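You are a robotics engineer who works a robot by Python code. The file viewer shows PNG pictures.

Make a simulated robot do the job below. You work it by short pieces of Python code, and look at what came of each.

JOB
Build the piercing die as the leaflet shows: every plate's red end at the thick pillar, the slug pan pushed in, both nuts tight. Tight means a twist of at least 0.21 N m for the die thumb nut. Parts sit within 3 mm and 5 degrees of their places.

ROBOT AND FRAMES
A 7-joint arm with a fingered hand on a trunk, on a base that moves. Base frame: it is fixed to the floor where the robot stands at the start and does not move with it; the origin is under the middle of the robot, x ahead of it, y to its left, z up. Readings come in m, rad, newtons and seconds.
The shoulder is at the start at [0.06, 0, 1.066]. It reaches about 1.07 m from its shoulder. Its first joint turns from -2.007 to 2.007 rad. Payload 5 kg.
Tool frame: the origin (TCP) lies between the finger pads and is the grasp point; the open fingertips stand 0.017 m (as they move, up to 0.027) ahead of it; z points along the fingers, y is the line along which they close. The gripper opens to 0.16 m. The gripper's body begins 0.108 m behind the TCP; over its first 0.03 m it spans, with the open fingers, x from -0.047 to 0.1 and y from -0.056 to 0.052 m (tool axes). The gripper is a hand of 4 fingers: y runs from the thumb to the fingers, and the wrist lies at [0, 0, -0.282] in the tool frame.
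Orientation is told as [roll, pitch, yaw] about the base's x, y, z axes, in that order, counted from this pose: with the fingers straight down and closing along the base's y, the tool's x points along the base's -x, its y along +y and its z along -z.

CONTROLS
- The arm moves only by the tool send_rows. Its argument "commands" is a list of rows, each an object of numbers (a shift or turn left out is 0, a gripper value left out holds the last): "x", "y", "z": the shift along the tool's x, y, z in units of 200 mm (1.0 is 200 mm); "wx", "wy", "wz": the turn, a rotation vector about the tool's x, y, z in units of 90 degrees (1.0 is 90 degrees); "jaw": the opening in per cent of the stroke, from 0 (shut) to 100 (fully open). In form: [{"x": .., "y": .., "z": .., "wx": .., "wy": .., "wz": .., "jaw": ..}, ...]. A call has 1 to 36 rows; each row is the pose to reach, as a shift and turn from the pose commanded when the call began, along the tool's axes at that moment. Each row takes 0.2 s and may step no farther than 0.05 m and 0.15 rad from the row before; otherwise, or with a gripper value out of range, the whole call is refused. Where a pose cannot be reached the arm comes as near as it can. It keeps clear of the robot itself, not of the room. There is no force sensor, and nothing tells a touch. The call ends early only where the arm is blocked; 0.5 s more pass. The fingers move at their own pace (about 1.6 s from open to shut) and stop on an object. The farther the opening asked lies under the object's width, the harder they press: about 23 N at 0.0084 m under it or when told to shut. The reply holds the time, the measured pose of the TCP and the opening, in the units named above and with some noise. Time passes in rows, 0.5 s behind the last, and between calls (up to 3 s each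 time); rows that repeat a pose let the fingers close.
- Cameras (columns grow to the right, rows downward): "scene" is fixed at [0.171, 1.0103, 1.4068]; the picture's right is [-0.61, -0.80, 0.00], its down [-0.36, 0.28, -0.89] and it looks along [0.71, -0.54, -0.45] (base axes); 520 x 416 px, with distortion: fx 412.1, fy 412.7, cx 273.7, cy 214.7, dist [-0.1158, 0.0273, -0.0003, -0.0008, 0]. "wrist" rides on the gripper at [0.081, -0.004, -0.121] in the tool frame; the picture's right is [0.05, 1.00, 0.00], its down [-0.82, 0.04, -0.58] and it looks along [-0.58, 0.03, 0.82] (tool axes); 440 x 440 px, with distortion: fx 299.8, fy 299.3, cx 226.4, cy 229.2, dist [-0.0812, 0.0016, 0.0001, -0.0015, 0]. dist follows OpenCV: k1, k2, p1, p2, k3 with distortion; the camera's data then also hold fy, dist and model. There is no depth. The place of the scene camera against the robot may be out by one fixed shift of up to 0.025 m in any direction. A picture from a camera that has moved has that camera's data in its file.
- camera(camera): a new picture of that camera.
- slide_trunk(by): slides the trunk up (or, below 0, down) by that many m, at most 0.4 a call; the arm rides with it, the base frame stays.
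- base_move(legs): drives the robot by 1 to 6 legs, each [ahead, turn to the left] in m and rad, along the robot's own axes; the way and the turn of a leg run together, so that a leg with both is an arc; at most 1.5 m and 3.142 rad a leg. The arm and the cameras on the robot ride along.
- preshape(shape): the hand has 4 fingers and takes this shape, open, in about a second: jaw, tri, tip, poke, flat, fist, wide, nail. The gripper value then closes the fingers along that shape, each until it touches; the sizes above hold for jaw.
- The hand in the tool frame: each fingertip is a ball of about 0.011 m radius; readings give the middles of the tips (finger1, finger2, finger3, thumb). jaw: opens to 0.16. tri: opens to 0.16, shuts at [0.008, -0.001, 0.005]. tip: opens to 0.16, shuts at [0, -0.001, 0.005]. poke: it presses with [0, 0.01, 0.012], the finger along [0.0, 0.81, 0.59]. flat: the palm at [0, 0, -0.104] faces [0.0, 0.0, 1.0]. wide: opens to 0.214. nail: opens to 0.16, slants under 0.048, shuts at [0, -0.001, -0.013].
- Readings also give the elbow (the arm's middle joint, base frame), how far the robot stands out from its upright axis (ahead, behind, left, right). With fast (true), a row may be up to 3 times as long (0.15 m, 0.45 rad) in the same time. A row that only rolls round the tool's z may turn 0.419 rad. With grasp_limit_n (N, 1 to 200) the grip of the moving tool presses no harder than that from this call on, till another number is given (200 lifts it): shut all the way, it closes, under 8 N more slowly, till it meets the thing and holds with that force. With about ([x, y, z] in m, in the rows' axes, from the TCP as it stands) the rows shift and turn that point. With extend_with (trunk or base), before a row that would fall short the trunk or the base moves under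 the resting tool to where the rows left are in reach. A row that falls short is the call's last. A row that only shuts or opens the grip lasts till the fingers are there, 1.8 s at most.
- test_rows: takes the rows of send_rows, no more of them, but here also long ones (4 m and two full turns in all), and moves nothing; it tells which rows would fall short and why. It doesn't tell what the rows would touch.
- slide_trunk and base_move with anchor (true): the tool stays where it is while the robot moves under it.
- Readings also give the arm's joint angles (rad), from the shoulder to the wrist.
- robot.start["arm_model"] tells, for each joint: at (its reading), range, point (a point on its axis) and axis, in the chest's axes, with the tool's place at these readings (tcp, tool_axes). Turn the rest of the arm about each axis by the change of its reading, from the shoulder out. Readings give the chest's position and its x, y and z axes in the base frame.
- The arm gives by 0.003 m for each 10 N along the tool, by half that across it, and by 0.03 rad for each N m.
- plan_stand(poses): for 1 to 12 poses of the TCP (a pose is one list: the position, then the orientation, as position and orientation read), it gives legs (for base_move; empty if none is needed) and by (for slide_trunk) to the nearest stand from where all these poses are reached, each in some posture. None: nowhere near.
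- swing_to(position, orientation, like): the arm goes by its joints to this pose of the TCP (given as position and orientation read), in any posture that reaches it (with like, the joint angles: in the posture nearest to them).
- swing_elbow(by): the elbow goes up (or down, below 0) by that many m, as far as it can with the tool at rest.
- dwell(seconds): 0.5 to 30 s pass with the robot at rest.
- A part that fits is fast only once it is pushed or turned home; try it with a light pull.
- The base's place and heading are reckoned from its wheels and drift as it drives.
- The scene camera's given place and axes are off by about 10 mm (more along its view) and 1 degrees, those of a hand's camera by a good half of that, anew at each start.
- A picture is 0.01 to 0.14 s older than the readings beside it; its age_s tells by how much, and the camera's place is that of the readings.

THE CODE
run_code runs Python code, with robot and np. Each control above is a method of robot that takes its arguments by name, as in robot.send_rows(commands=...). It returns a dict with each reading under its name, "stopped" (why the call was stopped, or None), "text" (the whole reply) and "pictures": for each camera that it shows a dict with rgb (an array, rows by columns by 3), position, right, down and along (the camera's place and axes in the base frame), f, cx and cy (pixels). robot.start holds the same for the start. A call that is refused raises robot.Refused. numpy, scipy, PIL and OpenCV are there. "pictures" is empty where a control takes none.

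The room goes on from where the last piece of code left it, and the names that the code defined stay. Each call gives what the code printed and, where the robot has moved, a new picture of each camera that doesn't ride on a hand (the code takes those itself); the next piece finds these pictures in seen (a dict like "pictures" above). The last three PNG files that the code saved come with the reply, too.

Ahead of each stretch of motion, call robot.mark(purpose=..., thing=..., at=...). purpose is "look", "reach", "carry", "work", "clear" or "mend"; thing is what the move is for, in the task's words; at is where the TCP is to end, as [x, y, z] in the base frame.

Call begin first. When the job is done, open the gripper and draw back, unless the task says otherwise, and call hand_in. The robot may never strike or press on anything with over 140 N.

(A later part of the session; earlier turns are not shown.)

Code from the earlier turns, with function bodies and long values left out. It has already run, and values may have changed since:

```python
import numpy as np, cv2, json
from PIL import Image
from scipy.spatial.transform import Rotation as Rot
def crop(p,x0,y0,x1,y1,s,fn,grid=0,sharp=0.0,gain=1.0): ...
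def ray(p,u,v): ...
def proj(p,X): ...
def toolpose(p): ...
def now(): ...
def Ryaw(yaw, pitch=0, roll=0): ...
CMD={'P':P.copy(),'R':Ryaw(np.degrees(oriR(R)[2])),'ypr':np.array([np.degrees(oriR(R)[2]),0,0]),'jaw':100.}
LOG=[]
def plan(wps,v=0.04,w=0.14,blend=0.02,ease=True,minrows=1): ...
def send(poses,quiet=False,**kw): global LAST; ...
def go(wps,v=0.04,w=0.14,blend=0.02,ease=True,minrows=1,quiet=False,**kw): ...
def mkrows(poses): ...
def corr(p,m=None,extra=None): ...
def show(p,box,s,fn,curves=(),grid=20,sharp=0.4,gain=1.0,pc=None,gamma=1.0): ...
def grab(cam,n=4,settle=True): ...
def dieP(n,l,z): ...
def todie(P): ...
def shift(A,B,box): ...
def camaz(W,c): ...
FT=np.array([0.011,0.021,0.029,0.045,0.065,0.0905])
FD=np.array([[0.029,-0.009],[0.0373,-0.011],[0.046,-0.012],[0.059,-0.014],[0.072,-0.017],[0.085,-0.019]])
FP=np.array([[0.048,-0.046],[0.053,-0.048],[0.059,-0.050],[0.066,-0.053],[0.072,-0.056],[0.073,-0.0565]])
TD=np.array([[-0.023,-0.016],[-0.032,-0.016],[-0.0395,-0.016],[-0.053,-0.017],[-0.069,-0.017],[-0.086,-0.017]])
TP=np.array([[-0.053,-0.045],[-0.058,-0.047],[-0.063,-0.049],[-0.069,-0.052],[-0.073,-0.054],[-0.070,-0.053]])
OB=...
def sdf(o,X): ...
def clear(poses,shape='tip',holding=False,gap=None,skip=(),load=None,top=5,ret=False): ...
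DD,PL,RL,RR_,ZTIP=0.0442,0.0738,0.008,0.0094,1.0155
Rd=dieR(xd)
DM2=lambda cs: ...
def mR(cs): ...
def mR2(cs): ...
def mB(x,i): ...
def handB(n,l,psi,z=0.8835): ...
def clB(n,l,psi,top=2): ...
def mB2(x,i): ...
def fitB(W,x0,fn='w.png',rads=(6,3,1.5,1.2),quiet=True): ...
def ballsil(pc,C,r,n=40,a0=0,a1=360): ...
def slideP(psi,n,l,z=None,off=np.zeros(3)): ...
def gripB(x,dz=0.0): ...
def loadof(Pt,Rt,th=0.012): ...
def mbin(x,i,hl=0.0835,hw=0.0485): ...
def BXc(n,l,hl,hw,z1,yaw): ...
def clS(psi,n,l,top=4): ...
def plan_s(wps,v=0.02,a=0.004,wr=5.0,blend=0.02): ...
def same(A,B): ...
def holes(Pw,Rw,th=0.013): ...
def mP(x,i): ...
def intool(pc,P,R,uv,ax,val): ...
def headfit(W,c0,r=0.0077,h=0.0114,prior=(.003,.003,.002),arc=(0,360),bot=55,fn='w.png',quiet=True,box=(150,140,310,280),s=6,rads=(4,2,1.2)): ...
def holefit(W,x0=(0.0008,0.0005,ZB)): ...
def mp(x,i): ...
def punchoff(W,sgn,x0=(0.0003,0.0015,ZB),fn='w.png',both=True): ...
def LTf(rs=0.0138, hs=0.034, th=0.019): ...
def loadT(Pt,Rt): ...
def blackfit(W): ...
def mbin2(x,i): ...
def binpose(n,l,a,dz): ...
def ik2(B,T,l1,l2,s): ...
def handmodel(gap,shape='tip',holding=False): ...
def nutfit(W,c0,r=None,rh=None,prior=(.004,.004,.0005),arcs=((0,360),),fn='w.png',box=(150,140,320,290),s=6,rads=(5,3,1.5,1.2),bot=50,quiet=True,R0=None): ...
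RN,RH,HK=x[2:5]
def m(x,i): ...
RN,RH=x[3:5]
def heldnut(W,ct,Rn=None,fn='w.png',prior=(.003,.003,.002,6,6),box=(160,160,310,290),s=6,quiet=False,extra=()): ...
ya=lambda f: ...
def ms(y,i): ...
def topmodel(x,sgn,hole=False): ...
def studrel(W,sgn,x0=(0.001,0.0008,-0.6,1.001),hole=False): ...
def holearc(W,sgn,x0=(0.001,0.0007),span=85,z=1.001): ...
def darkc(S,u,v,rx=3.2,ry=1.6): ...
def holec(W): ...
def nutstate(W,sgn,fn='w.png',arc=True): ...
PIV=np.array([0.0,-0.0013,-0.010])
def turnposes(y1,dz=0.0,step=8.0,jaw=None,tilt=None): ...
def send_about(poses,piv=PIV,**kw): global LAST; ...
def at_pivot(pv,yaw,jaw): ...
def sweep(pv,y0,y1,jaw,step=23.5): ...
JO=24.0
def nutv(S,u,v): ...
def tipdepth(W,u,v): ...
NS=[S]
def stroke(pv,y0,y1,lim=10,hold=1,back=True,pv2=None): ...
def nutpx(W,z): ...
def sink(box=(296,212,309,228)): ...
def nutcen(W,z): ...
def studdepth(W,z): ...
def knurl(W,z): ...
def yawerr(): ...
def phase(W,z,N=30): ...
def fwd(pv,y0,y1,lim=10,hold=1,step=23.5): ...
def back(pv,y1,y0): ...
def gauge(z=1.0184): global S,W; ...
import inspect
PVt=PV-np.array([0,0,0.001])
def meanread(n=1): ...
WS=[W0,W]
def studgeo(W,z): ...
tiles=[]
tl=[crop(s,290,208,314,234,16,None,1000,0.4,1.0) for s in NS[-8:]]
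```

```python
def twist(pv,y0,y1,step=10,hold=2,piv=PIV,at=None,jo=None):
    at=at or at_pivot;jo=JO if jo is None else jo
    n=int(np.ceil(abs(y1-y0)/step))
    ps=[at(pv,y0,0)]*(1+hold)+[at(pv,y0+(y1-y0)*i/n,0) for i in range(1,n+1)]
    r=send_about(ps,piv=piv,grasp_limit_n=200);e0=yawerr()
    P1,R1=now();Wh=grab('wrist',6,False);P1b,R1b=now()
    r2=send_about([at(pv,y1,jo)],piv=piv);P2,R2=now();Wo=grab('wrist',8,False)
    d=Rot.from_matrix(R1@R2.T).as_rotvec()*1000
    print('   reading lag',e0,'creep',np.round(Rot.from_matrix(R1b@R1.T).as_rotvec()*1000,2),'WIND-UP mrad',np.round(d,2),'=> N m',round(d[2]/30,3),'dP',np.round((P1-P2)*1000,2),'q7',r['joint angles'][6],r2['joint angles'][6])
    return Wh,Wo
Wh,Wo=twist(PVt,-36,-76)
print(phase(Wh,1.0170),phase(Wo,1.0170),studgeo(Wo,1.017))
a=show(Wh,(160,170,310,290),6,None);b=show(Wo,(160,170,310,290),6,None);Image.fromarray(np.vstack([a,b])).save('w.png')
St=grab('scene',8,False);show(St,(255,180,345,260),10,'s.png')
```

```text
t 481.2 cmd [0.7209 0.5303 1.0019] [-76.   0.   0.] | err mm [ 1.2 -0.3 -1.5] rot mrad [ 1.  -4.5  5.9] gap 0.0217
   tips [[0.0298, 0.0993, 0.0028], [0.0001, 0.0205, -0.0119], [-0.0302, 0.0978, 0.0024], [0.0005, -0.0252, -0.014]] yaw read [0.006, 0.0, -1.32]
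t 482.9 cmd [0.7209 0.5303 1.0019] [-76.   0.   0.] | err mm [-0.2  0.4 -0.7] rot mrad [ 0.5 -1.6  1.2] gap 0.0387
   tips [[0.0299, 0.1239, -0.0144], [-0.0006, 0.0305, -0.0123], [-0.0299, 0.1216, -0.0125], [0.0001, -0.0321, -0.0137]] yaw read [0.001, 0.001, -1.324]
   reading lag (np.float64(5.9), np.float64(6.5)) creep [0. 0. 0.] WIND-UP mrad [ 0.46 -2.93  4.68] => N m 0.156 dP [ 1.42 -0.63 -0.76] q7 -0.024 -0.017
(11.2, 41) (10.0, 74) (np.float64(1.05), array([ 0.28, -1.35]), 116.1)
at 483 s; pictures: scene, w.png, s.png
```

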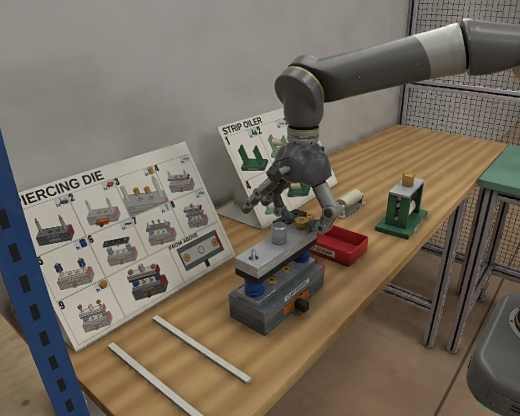

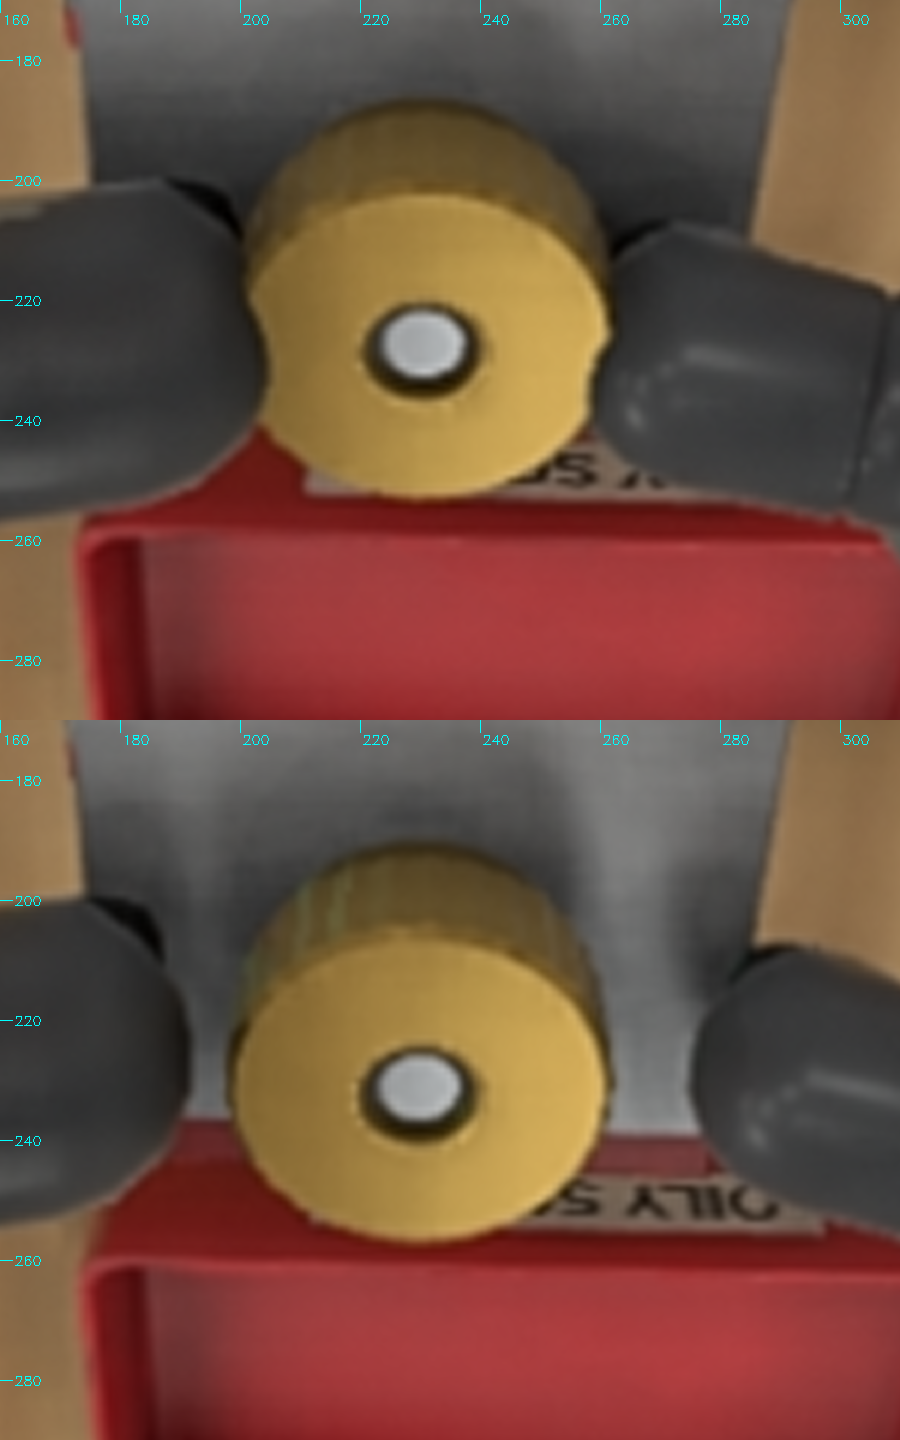

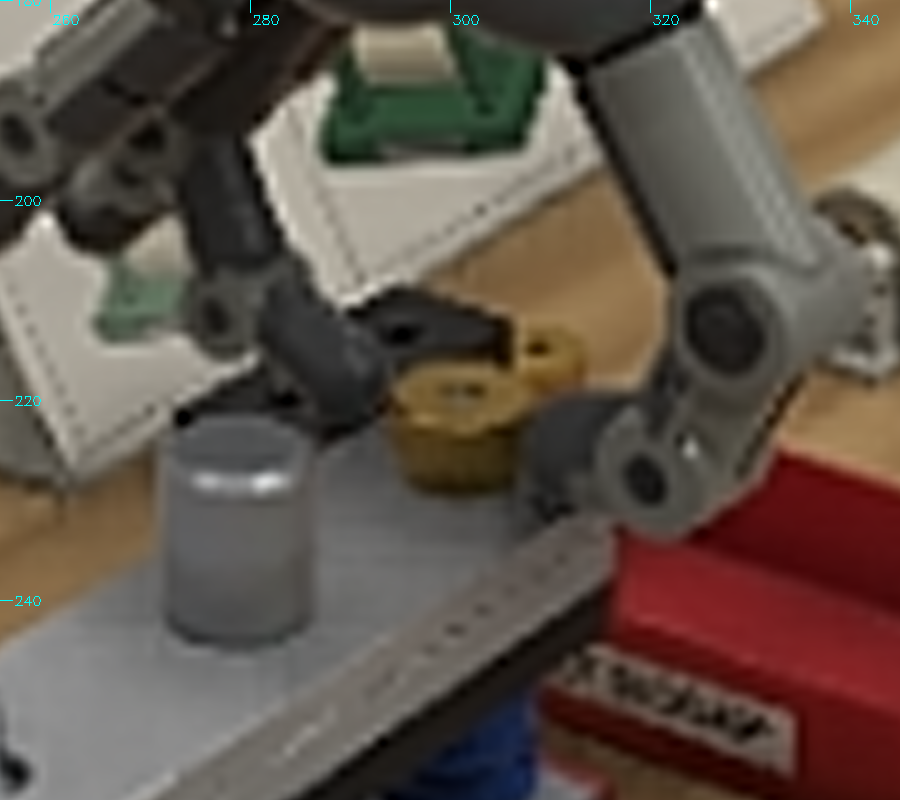

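```python
from scipy.optimize import least_squares
def relpose(Wa,Wb,dbg=None):
    """small camera motion between two wrist pictures, from the still room (depths from the model)"""
    pa=corr(Wa);ga=cv2.cvtColor(np.clip(Wa['rgb'],0,255).astype(np.uint8),cv2.COLOR_RGB2GRAY);gb=cv2.cvtColor(np.clip(Wb['rgb'],0,255).astype(np.uint8),cv2.COLOR_RGB2GRAY)
    mask=np.zeros((440,440),np.uint8);mask[8:395,8:432]=255;mask[180:440,0:205]=0;mask[195:440,262:440]=0;mask[265:395,150:330]=255
    pts=cv2.goodFeaturesToTrack(ga,250,0.01,6,mask=mask,blockSize=5)
    hp=lambda g:np.clip((g.astype(np.float32)-cv2.GaussianBlur(g.astype(np.float32),(0,0),6))*2+128,0,255).astype(np.uint8)
    p2,st,er=cv2.calcOpticalFlowPyrLK(hp(ga),hp(gb),pts,None,winSize=(13,13),maxLevel=2,criteria=(3,50,0.001))
    A=pts[st[:,0]==1,0];B=p2[st[:,0]==1,0];X=[];keep=[]
    c=dieP(0,0,0)
    for i,(u,v) in enumerate(A):
        d=ray(pa,u,v);t=0.03
        for it in range(80):
            q=((pa['position']+d*t-c)@Rd)[None];s=min(sdf(o,q)[0] for n,o in OB.items() if n not in('nut1','nut2','pilR','pilL'))
            if s<0.002 or t>1.3:break
            t+=s
        X.append(pa['position']+d*min(t,1.3))
    X=np.array(X);P0,R0=toolpose(Wa)
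    def f(x):
        Rr=Rot.from_rotvec(x[:3]*1e-3).as_matrix();Xb=(X-P0-x[3:]*1e-3)@Rr+P0
        return ((proj(pa,Xb)-proj(pa,X))-(B-A)).ravel()
    s=least_squares(f,np.zeros(6),loss='cauchy',f_scale=0.15);r=f(s.x).reshape(-1,2);e=np.hypot(*r.T)
    cov=np.linalg.inv(s.jac.T@s.jac)*np.median(e)**2
    if dbg:
        im=np.clip(Wa['rgb'],0,255).astype(np.uint8).copy();im=cv2.resize(im,(880,880))
        for a,b,ee in zip(A,B,e): cv2.line(im,tuple((a*2).astype(int).tolist()),tuple((a*2+(b-a)*12).astype(int).tolist()),(0,255,0) if ee<0.3 else (255,0,0),1)
        Image.fromarray(im).save(dbg)
    return np.round(s.x,2),np.round(np.sqrt(np.diag(cov)),2),len(A),round(float(np.median(e)),3)
print(relpose(Wh,Wo,'w.png'))
Pa,Ra=toolpose(Wh);Pb,Rb=toolpose(Wo);print(Rot.from_matrix(Rb@Ra.T).as_rotvec()*1000,(Pb-Pa)*1000)
print(LOG[-2][4]['joint angles'],LOG[-1][4]['joint angles'])
```

```text
(array([-1.6 ,  2.86, -3.5 , -0.18,  1.49, -0.93]), array([0.59, 0.58, 0.51, 0.05, 0.07, 0.23]), 84, 0.43)
[-0.4578  2.9338 -4.6848] [-1.4178  0.6316  0.7647]
[0.279, 0.229, 0.677, 1.67, -0.599, 1.536, -0.024] [0.276, 0.232, 0.677, 1.669, -0.602, 1.539, -0.017]
at 483 s; pictures: w.png
```

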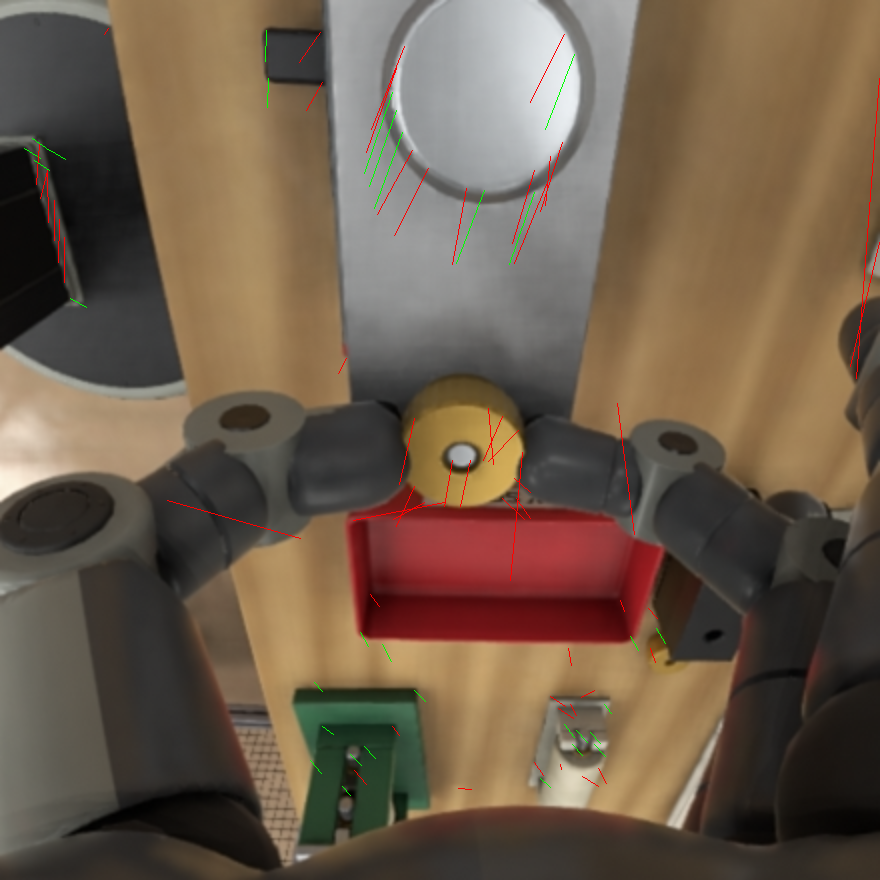

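```python
def slowtwist(pv,y0,steps=(4,4,3,2,1.5,1,0.6),hold=2,piv=PIV,at=None,jo=None,dw=0.0,release=True):
    at=at or at_pivot;jo=JO if jo is None else jo
    ys=y0-np.cumsum(steps);y1=float(ys[-1])
    P0,R0=now();print('   before: lag',yawerr())
    ps=[at(pv,y0,0)]*(1+hold)+[at(pv,y,0) for y in ys]
    r=send_about(ps,piv=piv,grasp_limit_n=200);e0=yawerr();print('   held: lag',e0)
    P1,R1=now();Wh=grab('wrist',8,False);Wo=None
    if dw:
        robot.dwell(seconds=dw);P1b,R1b=now();print('   after dwell',np.round(Rot.from_matrix(R1b@CMD['R'].T).as_rotvec()*1000,2),np.round((P1b-CMD['P'])*1000,2))
    if release:
        r2=send_about([at(pv,y1,jo)],piv=piv);P2,R2=now();Wo=grab('wrist',8,False)
        d=Rot.from_matrix(R1@R2.T).as_rotvec()*1000
        print('   WIND-UP mrad',np.round(d,2),'=> N m',round(d[2]/30,3),'dP',np.round((P1-P2)*1000,2),'from pictures',relpose(Wh,Wo))
    return y1,Wh,Wo
Wo_prev=Wo
y1,Wh,Wo=slowtwist(PVt,-76,dw=0.5)
print(phase(Wo_prev,1.0170),phase(Wo,1.0170),studgeo(Wo,1.017))
a=show(Wh,(160,170,310,290),6,None);b=show(Wo,(160,170,310,290),6,None);Image.fromarray(np.vstack([a,b])).save('w.png')
```

```text
before: lag (np.float64(1.2), np.float64(2.5))
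t 485.9 cmd [0.721  0.5299 1.0019] [-92.1   0.    0. ] | err mm [ 0.9 -2.4 -0.5] rot mrad [-2.  -1.4  3.4] gap 0.0217
   tips [[0.0295, 0.0972, 0.0035], [0.0008, 0.0196, -0.0124], [-0.0289, 0.095, 0.0041], [0.0001, -0.026, -0.014]] yaw read [-0.001, 0.001, -1.602]
   held: lag (np.float64(3.4), np.float64(5.4))
   after dwell [-1.88 -0.85  2.62] [ 0.87 -2.44 -0.55]
t 487.9 cmd [0.721  0.5299 1.0019] [-92.1   0.    0. ] | err mm [-0.2 -1.   1. ] rot mrad [-2.7  0.3  2.2] gap 0.0382
   tips [[0.0299, 0.1227, -0.0146], [-0.0004, 0.0302, -0.0112], [-0.0298, 0.1241, -0.0136], [-0.0007, -0.0322, -0.0137]] yaw read [-0.001, 0.0, -1.606]
   WIND-UP mrad [ 0.7  -1.7   1.21] => N m 0.04 dP [ 1.1  -1.41 -1.55] from pictures (array([-2.09,  2.28, -4.77, -0.6 ,  1.7 ,  0.75]), array([0.47, 1.13, 0.59, 0.07, 0.07, 0.24]), 179, 0.58)
(10.0, 74) (4.0, 40) (np.float64(0.95), array([ 0.27, -1.18]), 118.5)
at 488 s; pictures: scene, w.png
```

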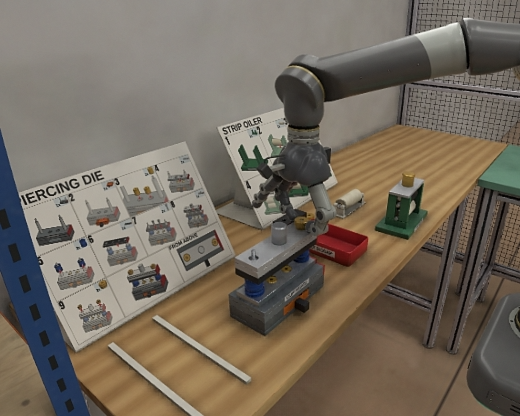

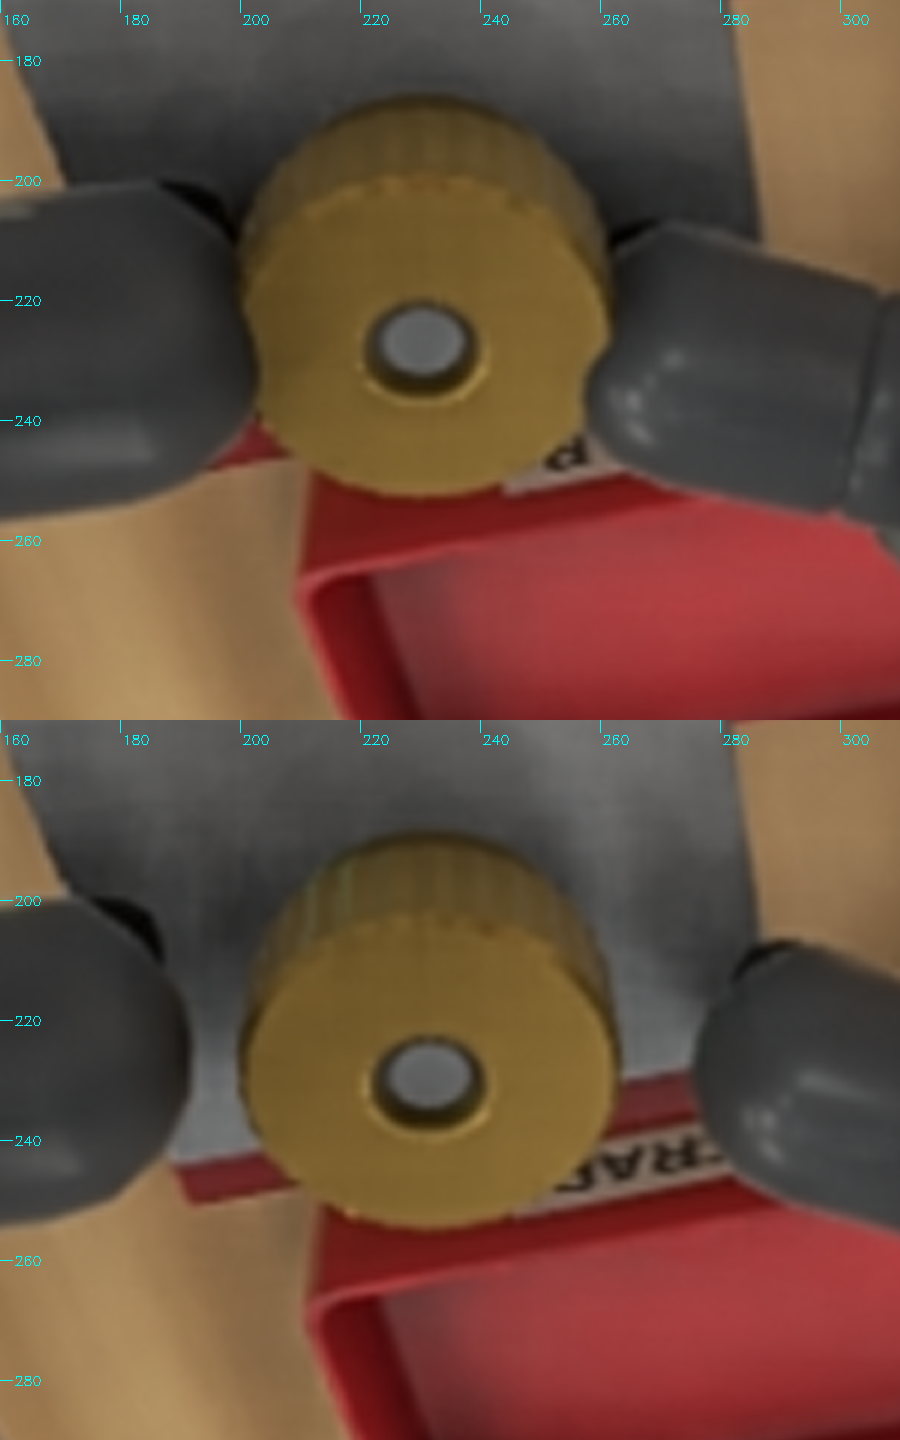

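```python
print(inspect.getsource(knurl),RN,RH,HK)
def unwrap(W,z=1.0170,a0=-60,a1=170):
    pc=corr(W);c=nutcen(W,z);A=np.arange(a0,a1,0.2);g=W['rgb'].astype(np.float32)
    rows=[]
    for dr in np.linspace(-0.003,0,15): rows.append(c+np.c_[(RN+0.0005+dr)*np.cos(np.radians(A)),(RN+0.0005+dr)*np.sin(np.radians(A)),0*A])
    for dz in np.linspace(0,0.016,80): rows.append(c+np.c_[(RN+0.0005)*np.cos(np.radians(A)),(RN+0.0005)*np.sin(np.radians(A)),0*A-dz])
    uv=proj(pc,np.concatenate(rows)).reshape(len(rows),len(A),2).astype(np.float32)
    im=cv2.remap(g,uv[...,0],uv[...,1],cv2.INTER_CUBIC);return A,im,camaz(W,c)
out=[]
for Wk in WS+[Wo_prev,Wh,Wo]:
    A,im,az=unwrap(Wk,a0=30,a1=220);print(round(az,1),end=' ')
    g=im.sum(2);h=g/cv2.GaussianBlur(g,(0,0),sigmaX=30,sigmaY=0.5)-1;h=cv2.GaussianBlur(h,(0,0),sigmaX=1,sigmaY=4)
    t=np.clip(128+h*1100,0,255).astype(np.uint8);t=np.dstack([t]*3)
    for a in range(36,220,12): t[-6:,int((a-30)/0.2)]=(255,0,0)
    out+=[t,np.zeros((4,t.shape[1],3),np.uint8)]
Image.fromarray(np.vstack(out)).save('w.png')
```

```text
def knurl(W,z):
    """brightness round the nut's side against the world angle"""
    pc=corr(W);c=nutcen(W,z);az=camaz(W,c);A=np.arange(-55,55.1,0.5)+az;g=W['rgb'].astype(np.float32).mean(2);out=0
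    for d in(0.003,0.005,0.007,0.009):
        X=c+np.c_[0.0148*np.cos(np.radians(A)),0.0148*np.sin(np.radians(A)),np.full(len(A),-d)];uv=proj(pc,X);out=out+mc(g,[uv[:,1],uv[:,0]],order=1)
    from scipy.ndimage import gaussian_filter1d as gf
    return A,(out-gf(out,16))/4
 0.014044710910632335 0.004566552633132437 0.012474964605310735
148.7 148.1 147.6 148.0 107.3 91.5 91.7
at 488 s; pictures: w.png
```

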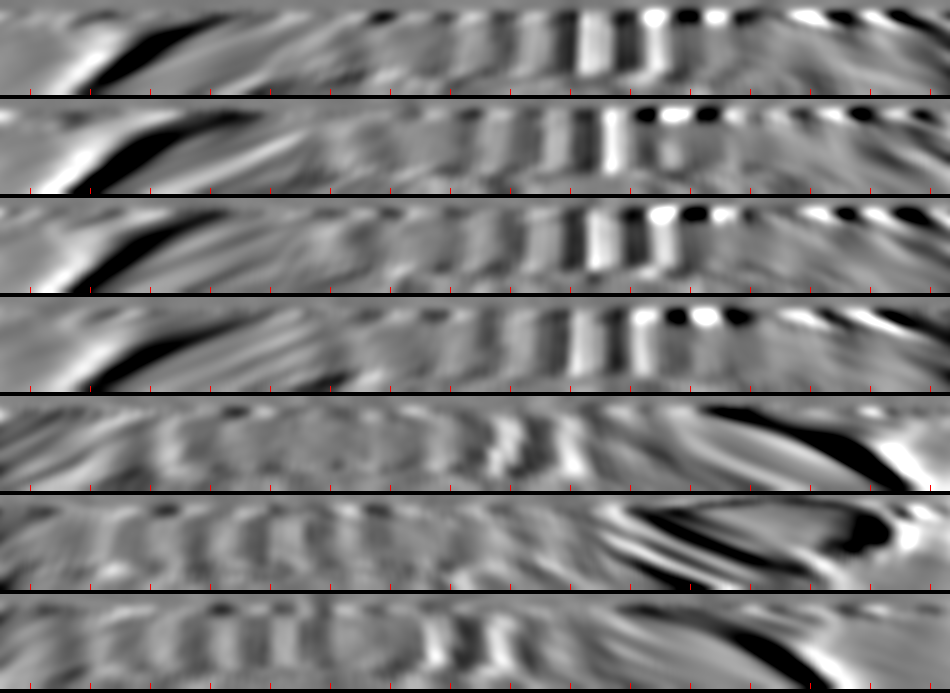

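```python
y1=CMD['ypr'][0]
P0,R0=now();print('open z err',(P0-CMD['P'])*1000)
ps=[at_pivot(PVt,y1,0)]*3+[at_pivot(PVt+np.array([0,0,dz]),y1,0) for dz in(0.0025,0.005,0.0075)]
r=send_about(ps,grasp_limit_n=200);print(r['position'])
Wp=grab('wrist',8,False);Sp=grab('scene',12,False)
print('die',[shift(NS[0],Sp,b)[0].tolist() for b in((228,290,300,335),(296,280,326,315),(232,246,275,280))])
a=show(Wh,(160,170,310,290),6,None);b=show(Wp,(160,170,310,290),6,None);Image.fromarray(np.vstack([a,b])).save('w.png')
show(Sp,(255,180,345,260),10,'s.png')
```

```text
open z err [-0.2039 -1.0336  1.0151]
t 490.4 cmd [0.721  0.5299 1.0094] [-92.1   0.    0. ] | err mm [ 0.5  1.  -5.2] rot mrad [-3.   2.8 -0.9] gap 0.0206
   tips [[0.0302, 0.0948, 0.0045], [0.0004, 0.0204, -0.0117], [-0.0299, 0.0948, 0.0042], [-0.0001, -0.0253, -0.0133]] yaw read [-0.004, -0.002, -1.607]
[0.7226, 0.529, 1.0057]
die [[0.01, 0.03], [-0.02, 0.01], [0.03, -0.03]]
at 490 s; pictures: scene, w.png, s.png
```

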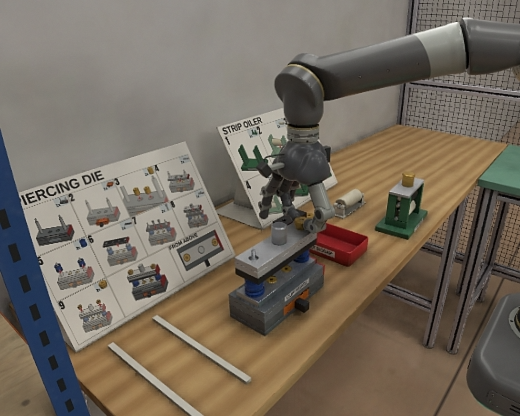

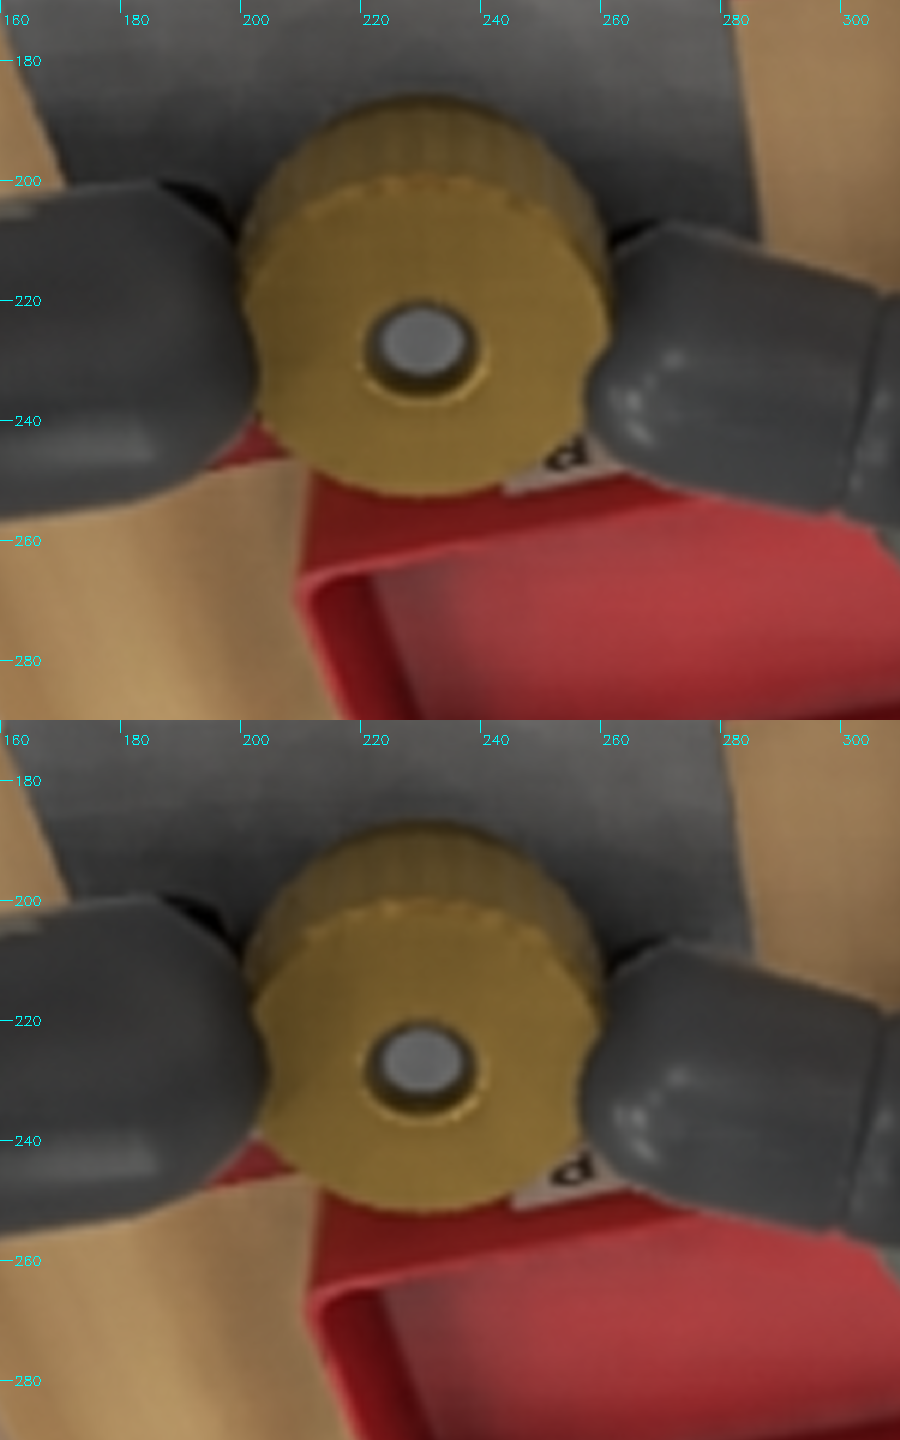

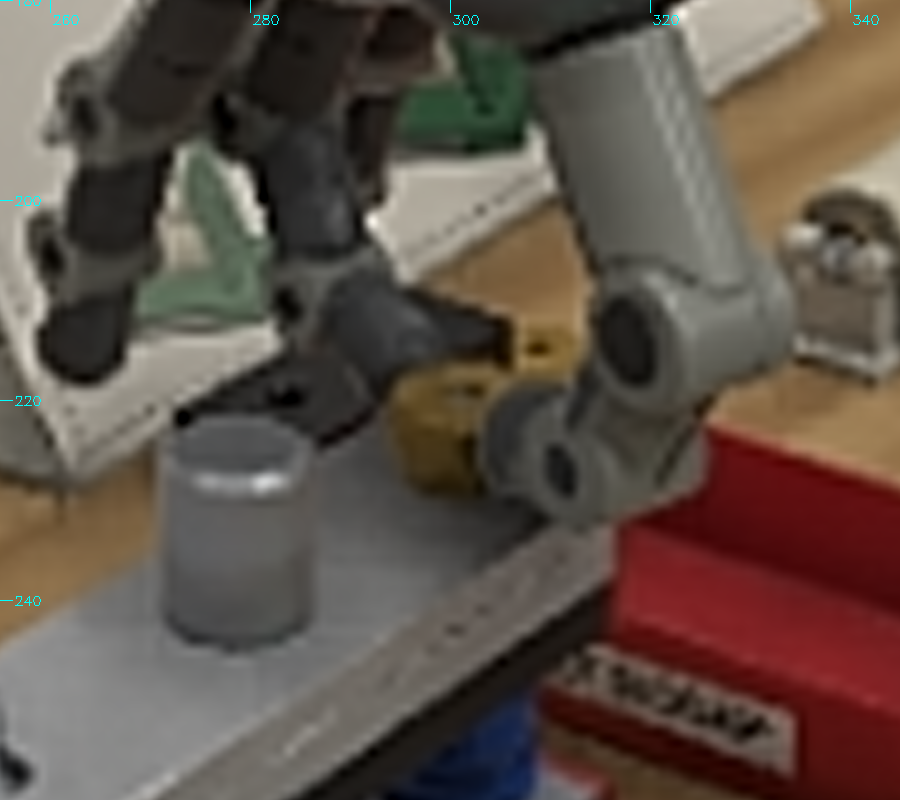

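```python
r=send_about([at_pivot(PVt+np.array([0,0,dz]),y1,0) for dz in(0.009,0.0105)]);print(r['position'])
Wp2=grab('wrist',8,False);Sp=grab('scene',12,False)
print('die',[shift(NS[0],Sp,b)[0].tolist() for b in((228,290,300,335),(296,280,326,315),(232,246,275,280))])
a=show(Wp,(160,170,310,290),6,None);b=show(Wp2,(160,170,310,290),6,None);Image.fromarray(np.vstack([a,b])).save('w.png')
show(Sp,(255,180,345,260),10,'s.png')
```

```text
t 491.2 cmd [0.721  0.5299 1.0124] [-92.1   0.    0. ] | err mm [ 0.9 -0.2 -1.8] rot mrad [-2.7  0.9 -1.2] gap 0.0201
   tips [[0.0302, 0.0948, 0.0045], [-0.0009, 0.0193, -0.0117], [-0.0306, 0.094, 0.0041], [0.0001, -0.0259, -0.0138]] yaw read [0.0, 0.001, -1.608]
[0.7234, 0.5297, 1.0124]
die [[0.05, 0.02], [-0.06, -0.01], [-0.02, -0.03]]
at 491 s; pictures: scene, w.png, s.png
```

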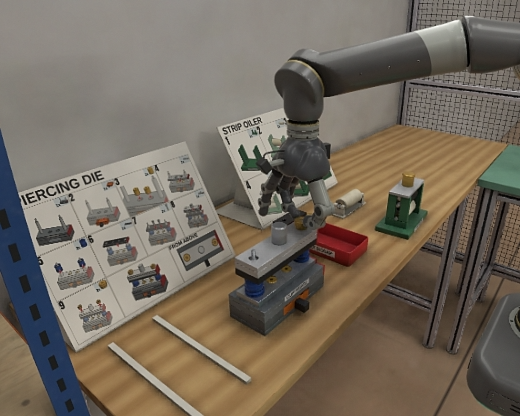

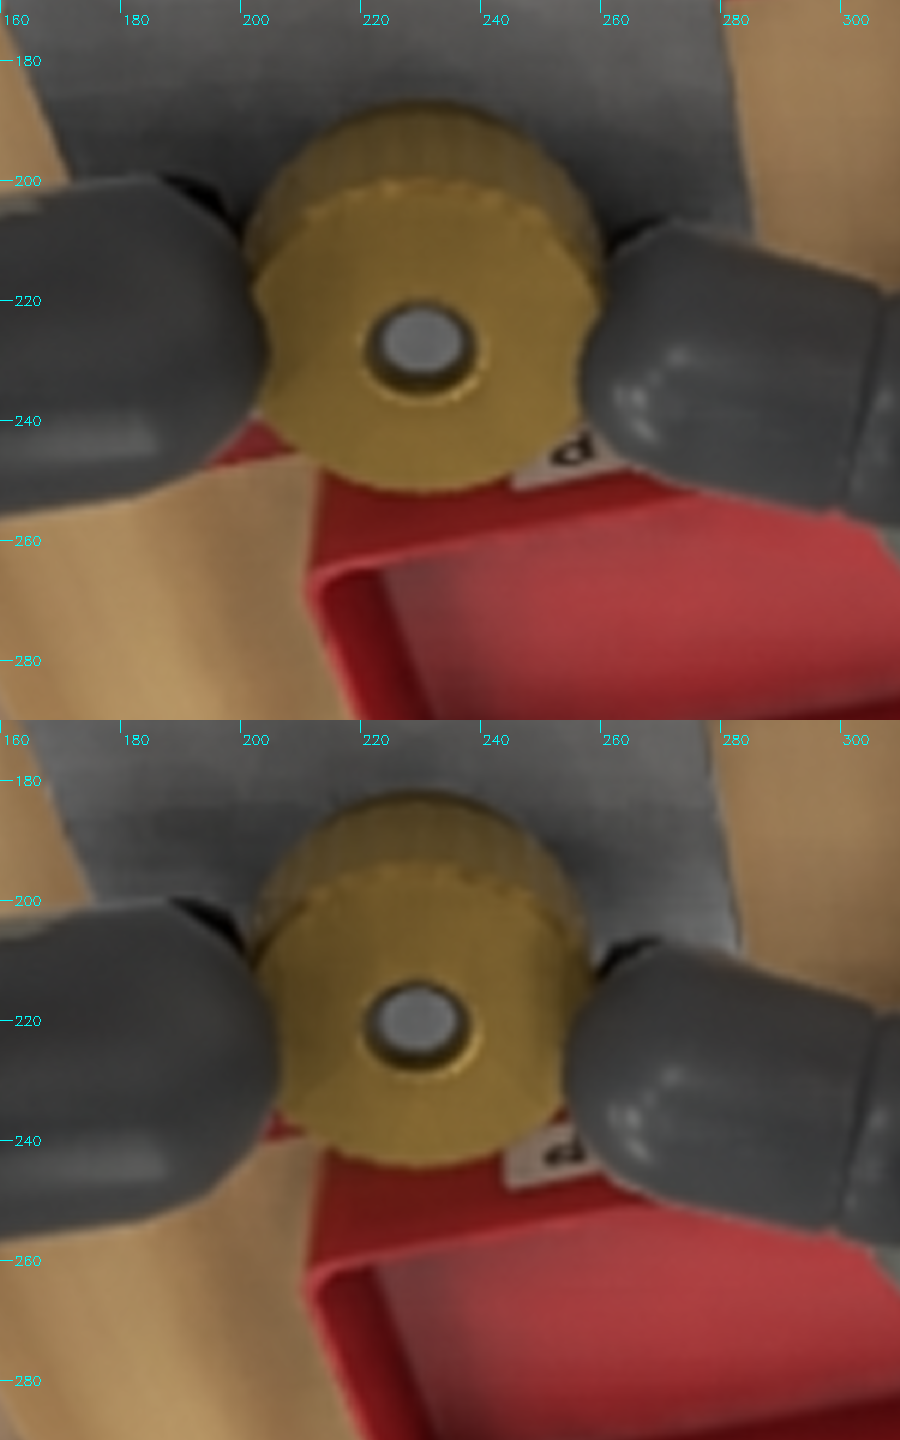

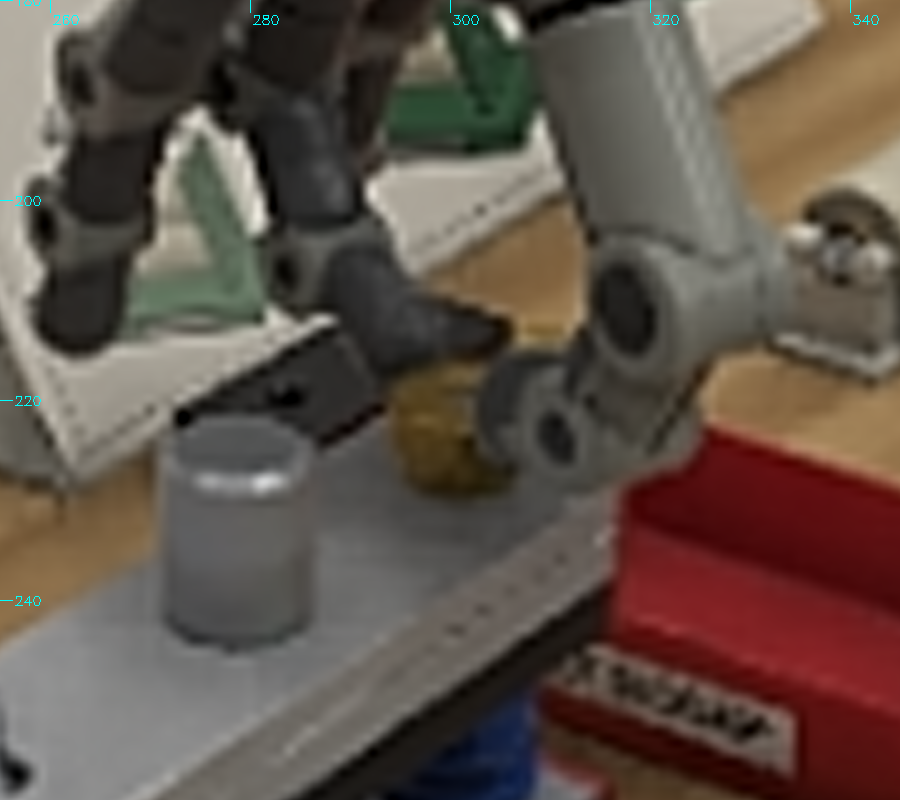

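```python
Y2=-243.
def tcp_for(c,yaw,z,off=(0,-0.001)):
    P=c-Ryaw(yaw,0,0)@np.array([off[0],off[1],0]);P[2]=z;return P
N2=dieP(0.1585,-0.341,0.876)
H2=tcp_for(dieP(0.1565,-0.341,0.876),Y2,0.900)
wps=[(CMD['P']+[0,0,0.004],[-92.1],24),(CMD['P']+[0,0,0.035],[-96],24),(dieP(0.110,-0.290,1.015),[-225],24),(dieP(0.148,-0.340,0.955),[Y2],24),(H2,[Y2],24)]
pp=[(CMD['P']+[0,0,0.001],CMD['ypr'].copy(),24.)]
sv=dict(CMD);CMD['jaw']=24.
ps=pp+plan(wps,v=0.035,w=0.14,blend=0.04)
CMD.update(sv)
clear(ps[3:],'nail',skip=('nut1','nut2','pilR','pilL'),top=7)
print(len(ps));print(robot.test_rows(commands=mkrows(ps[:36]))['text'])
print(np.round([todie(p[0]) for p in ps],3)[::2].tolist())
```

```text
clear: [('holder', 24, 'thumb', 19), ('leaf2', 25, 'thumb', 19), ('cradle', 32, 'f1', 19), ('bin', 34, 'f3', 19), ('top', 41, 'thumb', 2), ('bench', 42, 'f2', 19), ('base2', 46, 'thumb', 19)] rows 20
23
every row is in reach
fingertips at the last pose, as now bent (base frame): [[0.87, 0.242, 0.896], [0.924, 0.303, 0.912], [0.843, 0.296, 0.896], [0.964, 0.323, 0.914]]
[[0.001, -0.074, 1.013], [0.006, -0.084, 1.043], [0.02, -0.11, 1.042], [0.033, -0.137, 1.038], [0.047, -0.164, 1.034], [0.06, -0.191, 1.03], [0.073, -0.217, 1.026], [0.087, -0.244, 1.022], [0.101, -0.271, 1.016], [0.12, -0.303, 0.998], [0.148, -0.338, 0.946], [0.156, -0.341, 0.9]]
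at 491 s; pictures: scene
```

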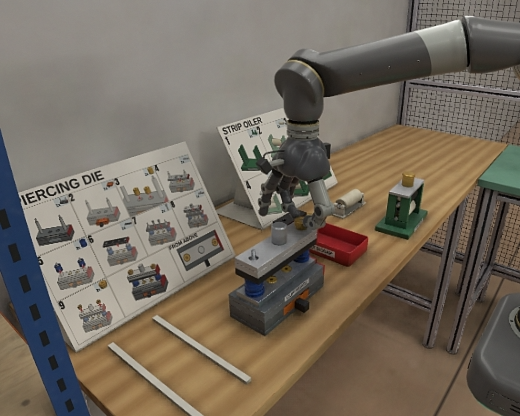

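```python
robot.mark(purpose='clear',thing='thumb nut',at=[float(v) for v in CMD['P']])
send([(CMD['P'].copy(),CMD['ypr'].copy(),24.)],quiet=True)
robot.mark(purpose='reach',thing='second thumb nut',at=[float(v) for v in H2])
go(wps[1:],v=0.035,w=0.14,blend=0.04,grasp_limit_n=10)
W=grab('wrist',10);S=grab('scene',16,False);SN1=S
c2=nutfit(W,N2,fn='w.png',prior=(.005,.005,.0005),rads=(8,5,3,1.5,1.2))
Image.fromarray(np.clip(W['rgb'],0,255).astype(np.uint8)).resize((880,880),Image.LANCZOS).save('w2.png')
show(S,(240,130,380,270),6,'s.png')
```

```text
t 497.7 cmd [0.9394 0.312  0.9   ] [-243.    0.    0.] | err mm [-0.1 -0.6 -1.8] rot mrad [2.1 4.9 2.3] gap 0.0381
   q [0.293, 0.641, 0.176, 1.269, -0.536, 1.477, 2.375] tips [[0.0303, 0.1251, -0.0149], [-0.0002, 0.0296, -0.0109], [-0.0303, 0.1247, -0.0152], [-0.0007, -0.0322, -0.0145]] read-cam [ 0.7 -0.3  1.2]
nut [ 0.1583 -0.3408  0.8761] in tool [-0.0002 -0.0033  0.0221]
at 498 s; pictures: scene, w.png, w2.png, s.png
```

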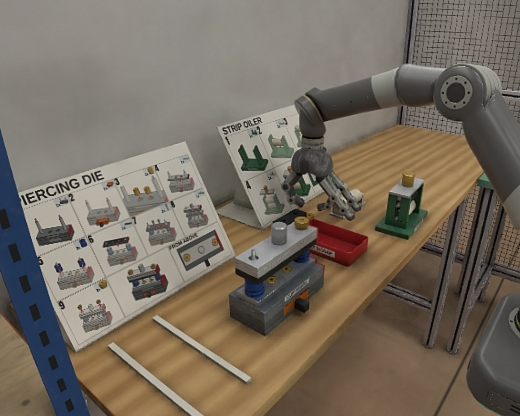

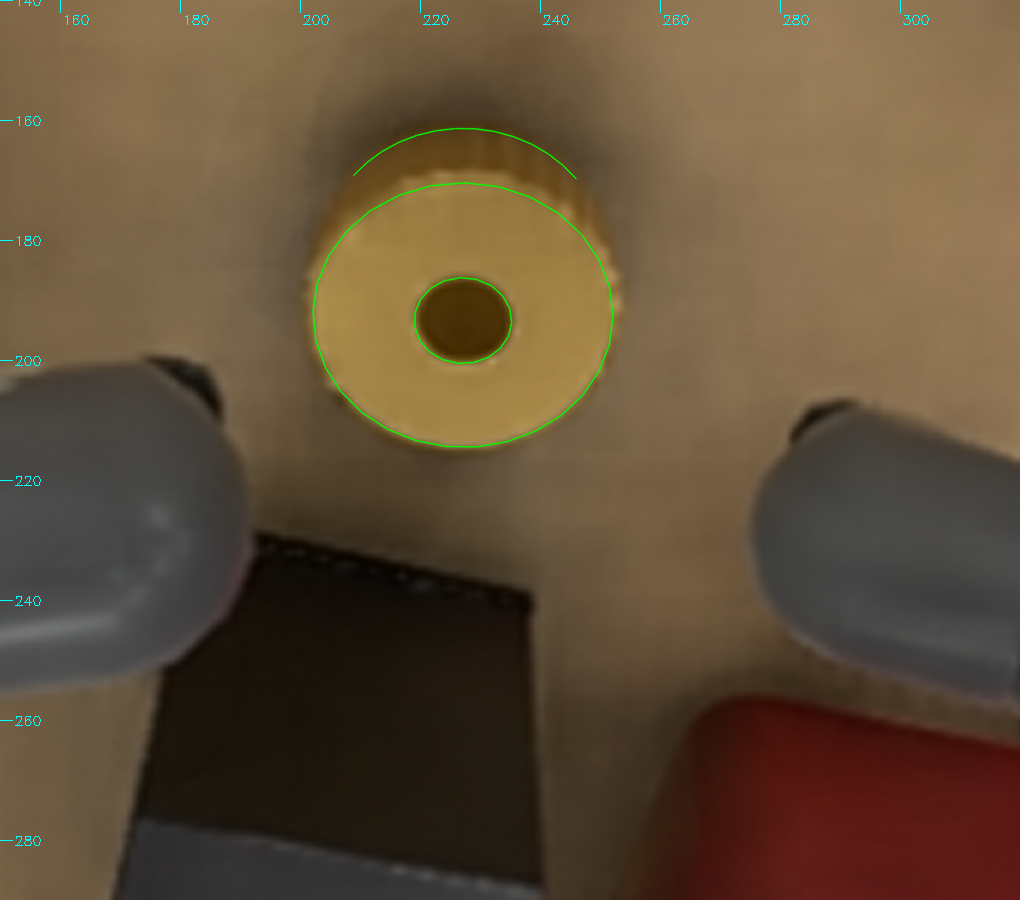

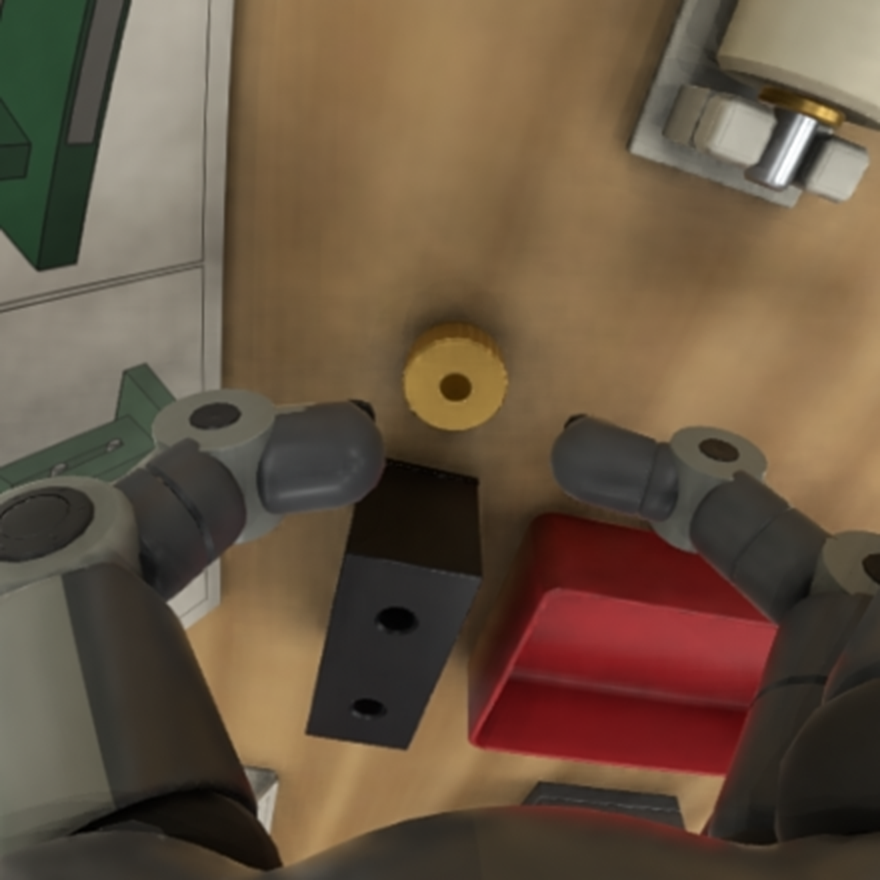

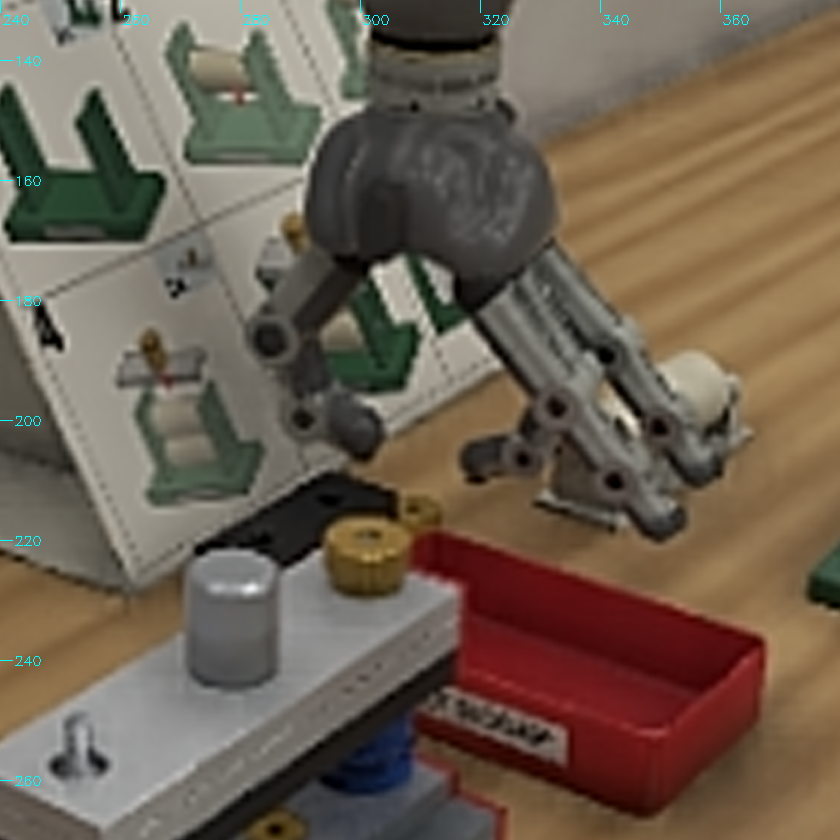

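```python
P,R=toolpose(W);e=P-CMD['P']
T=tcp_for(c2.copy(),Y2,0.866,off=(0,-0.0015));T[:2]-=0.5*e[:2]
robot.mark(purpose='reach',thing='second thumb nut',at=[float(T[0]),float(T[1]),0.861])
send(plan_s([(np.r_[T[:2],0.886],[Y2],24),(T,[Y2],24)],v=0.012,a=0.005,blend=0.008))
W=grab('wrist',10);S=grab('scene',12,False)
c2=nutfit(W,c2,fn='w.png',prior=(.003,.003,.0005),rads=(5,3,1.5,1.2))
Image.fromarray(np.clip(W['rgb'],0,255).astype(np.uint8)).resize((880,880),Image.LANCZOS).save('w2.png')
show(S,(240,130,380,270),6,'s.png')
```

```text
t 498.9 cmd [0.9408 0.3128 0.866 ] [-243.    0.    0.] | err mm [ 1.1  0.2 -1.8] rot mrad [2.5 4.  0.6] gap 0.0381
   q [0.29, 0.67, 0.169, 1.307, -0.508, 1.391, 2.409] tips [[0.0303, 0.1251, -0.0149], [-0.0002, 0.0296, -0.0109], [-0.0303, 0.1247, -0.0152], [-0.0007, -0.0322, -0.0145]] read-cam [-0.2 -0.8  1.2]
nut [ 0.16   -0.3404  0.8757] in tool [-0.0002 -0.002  -0.0115]
at 499 s; pictures: scene, w.png, w2.png, s.png
```

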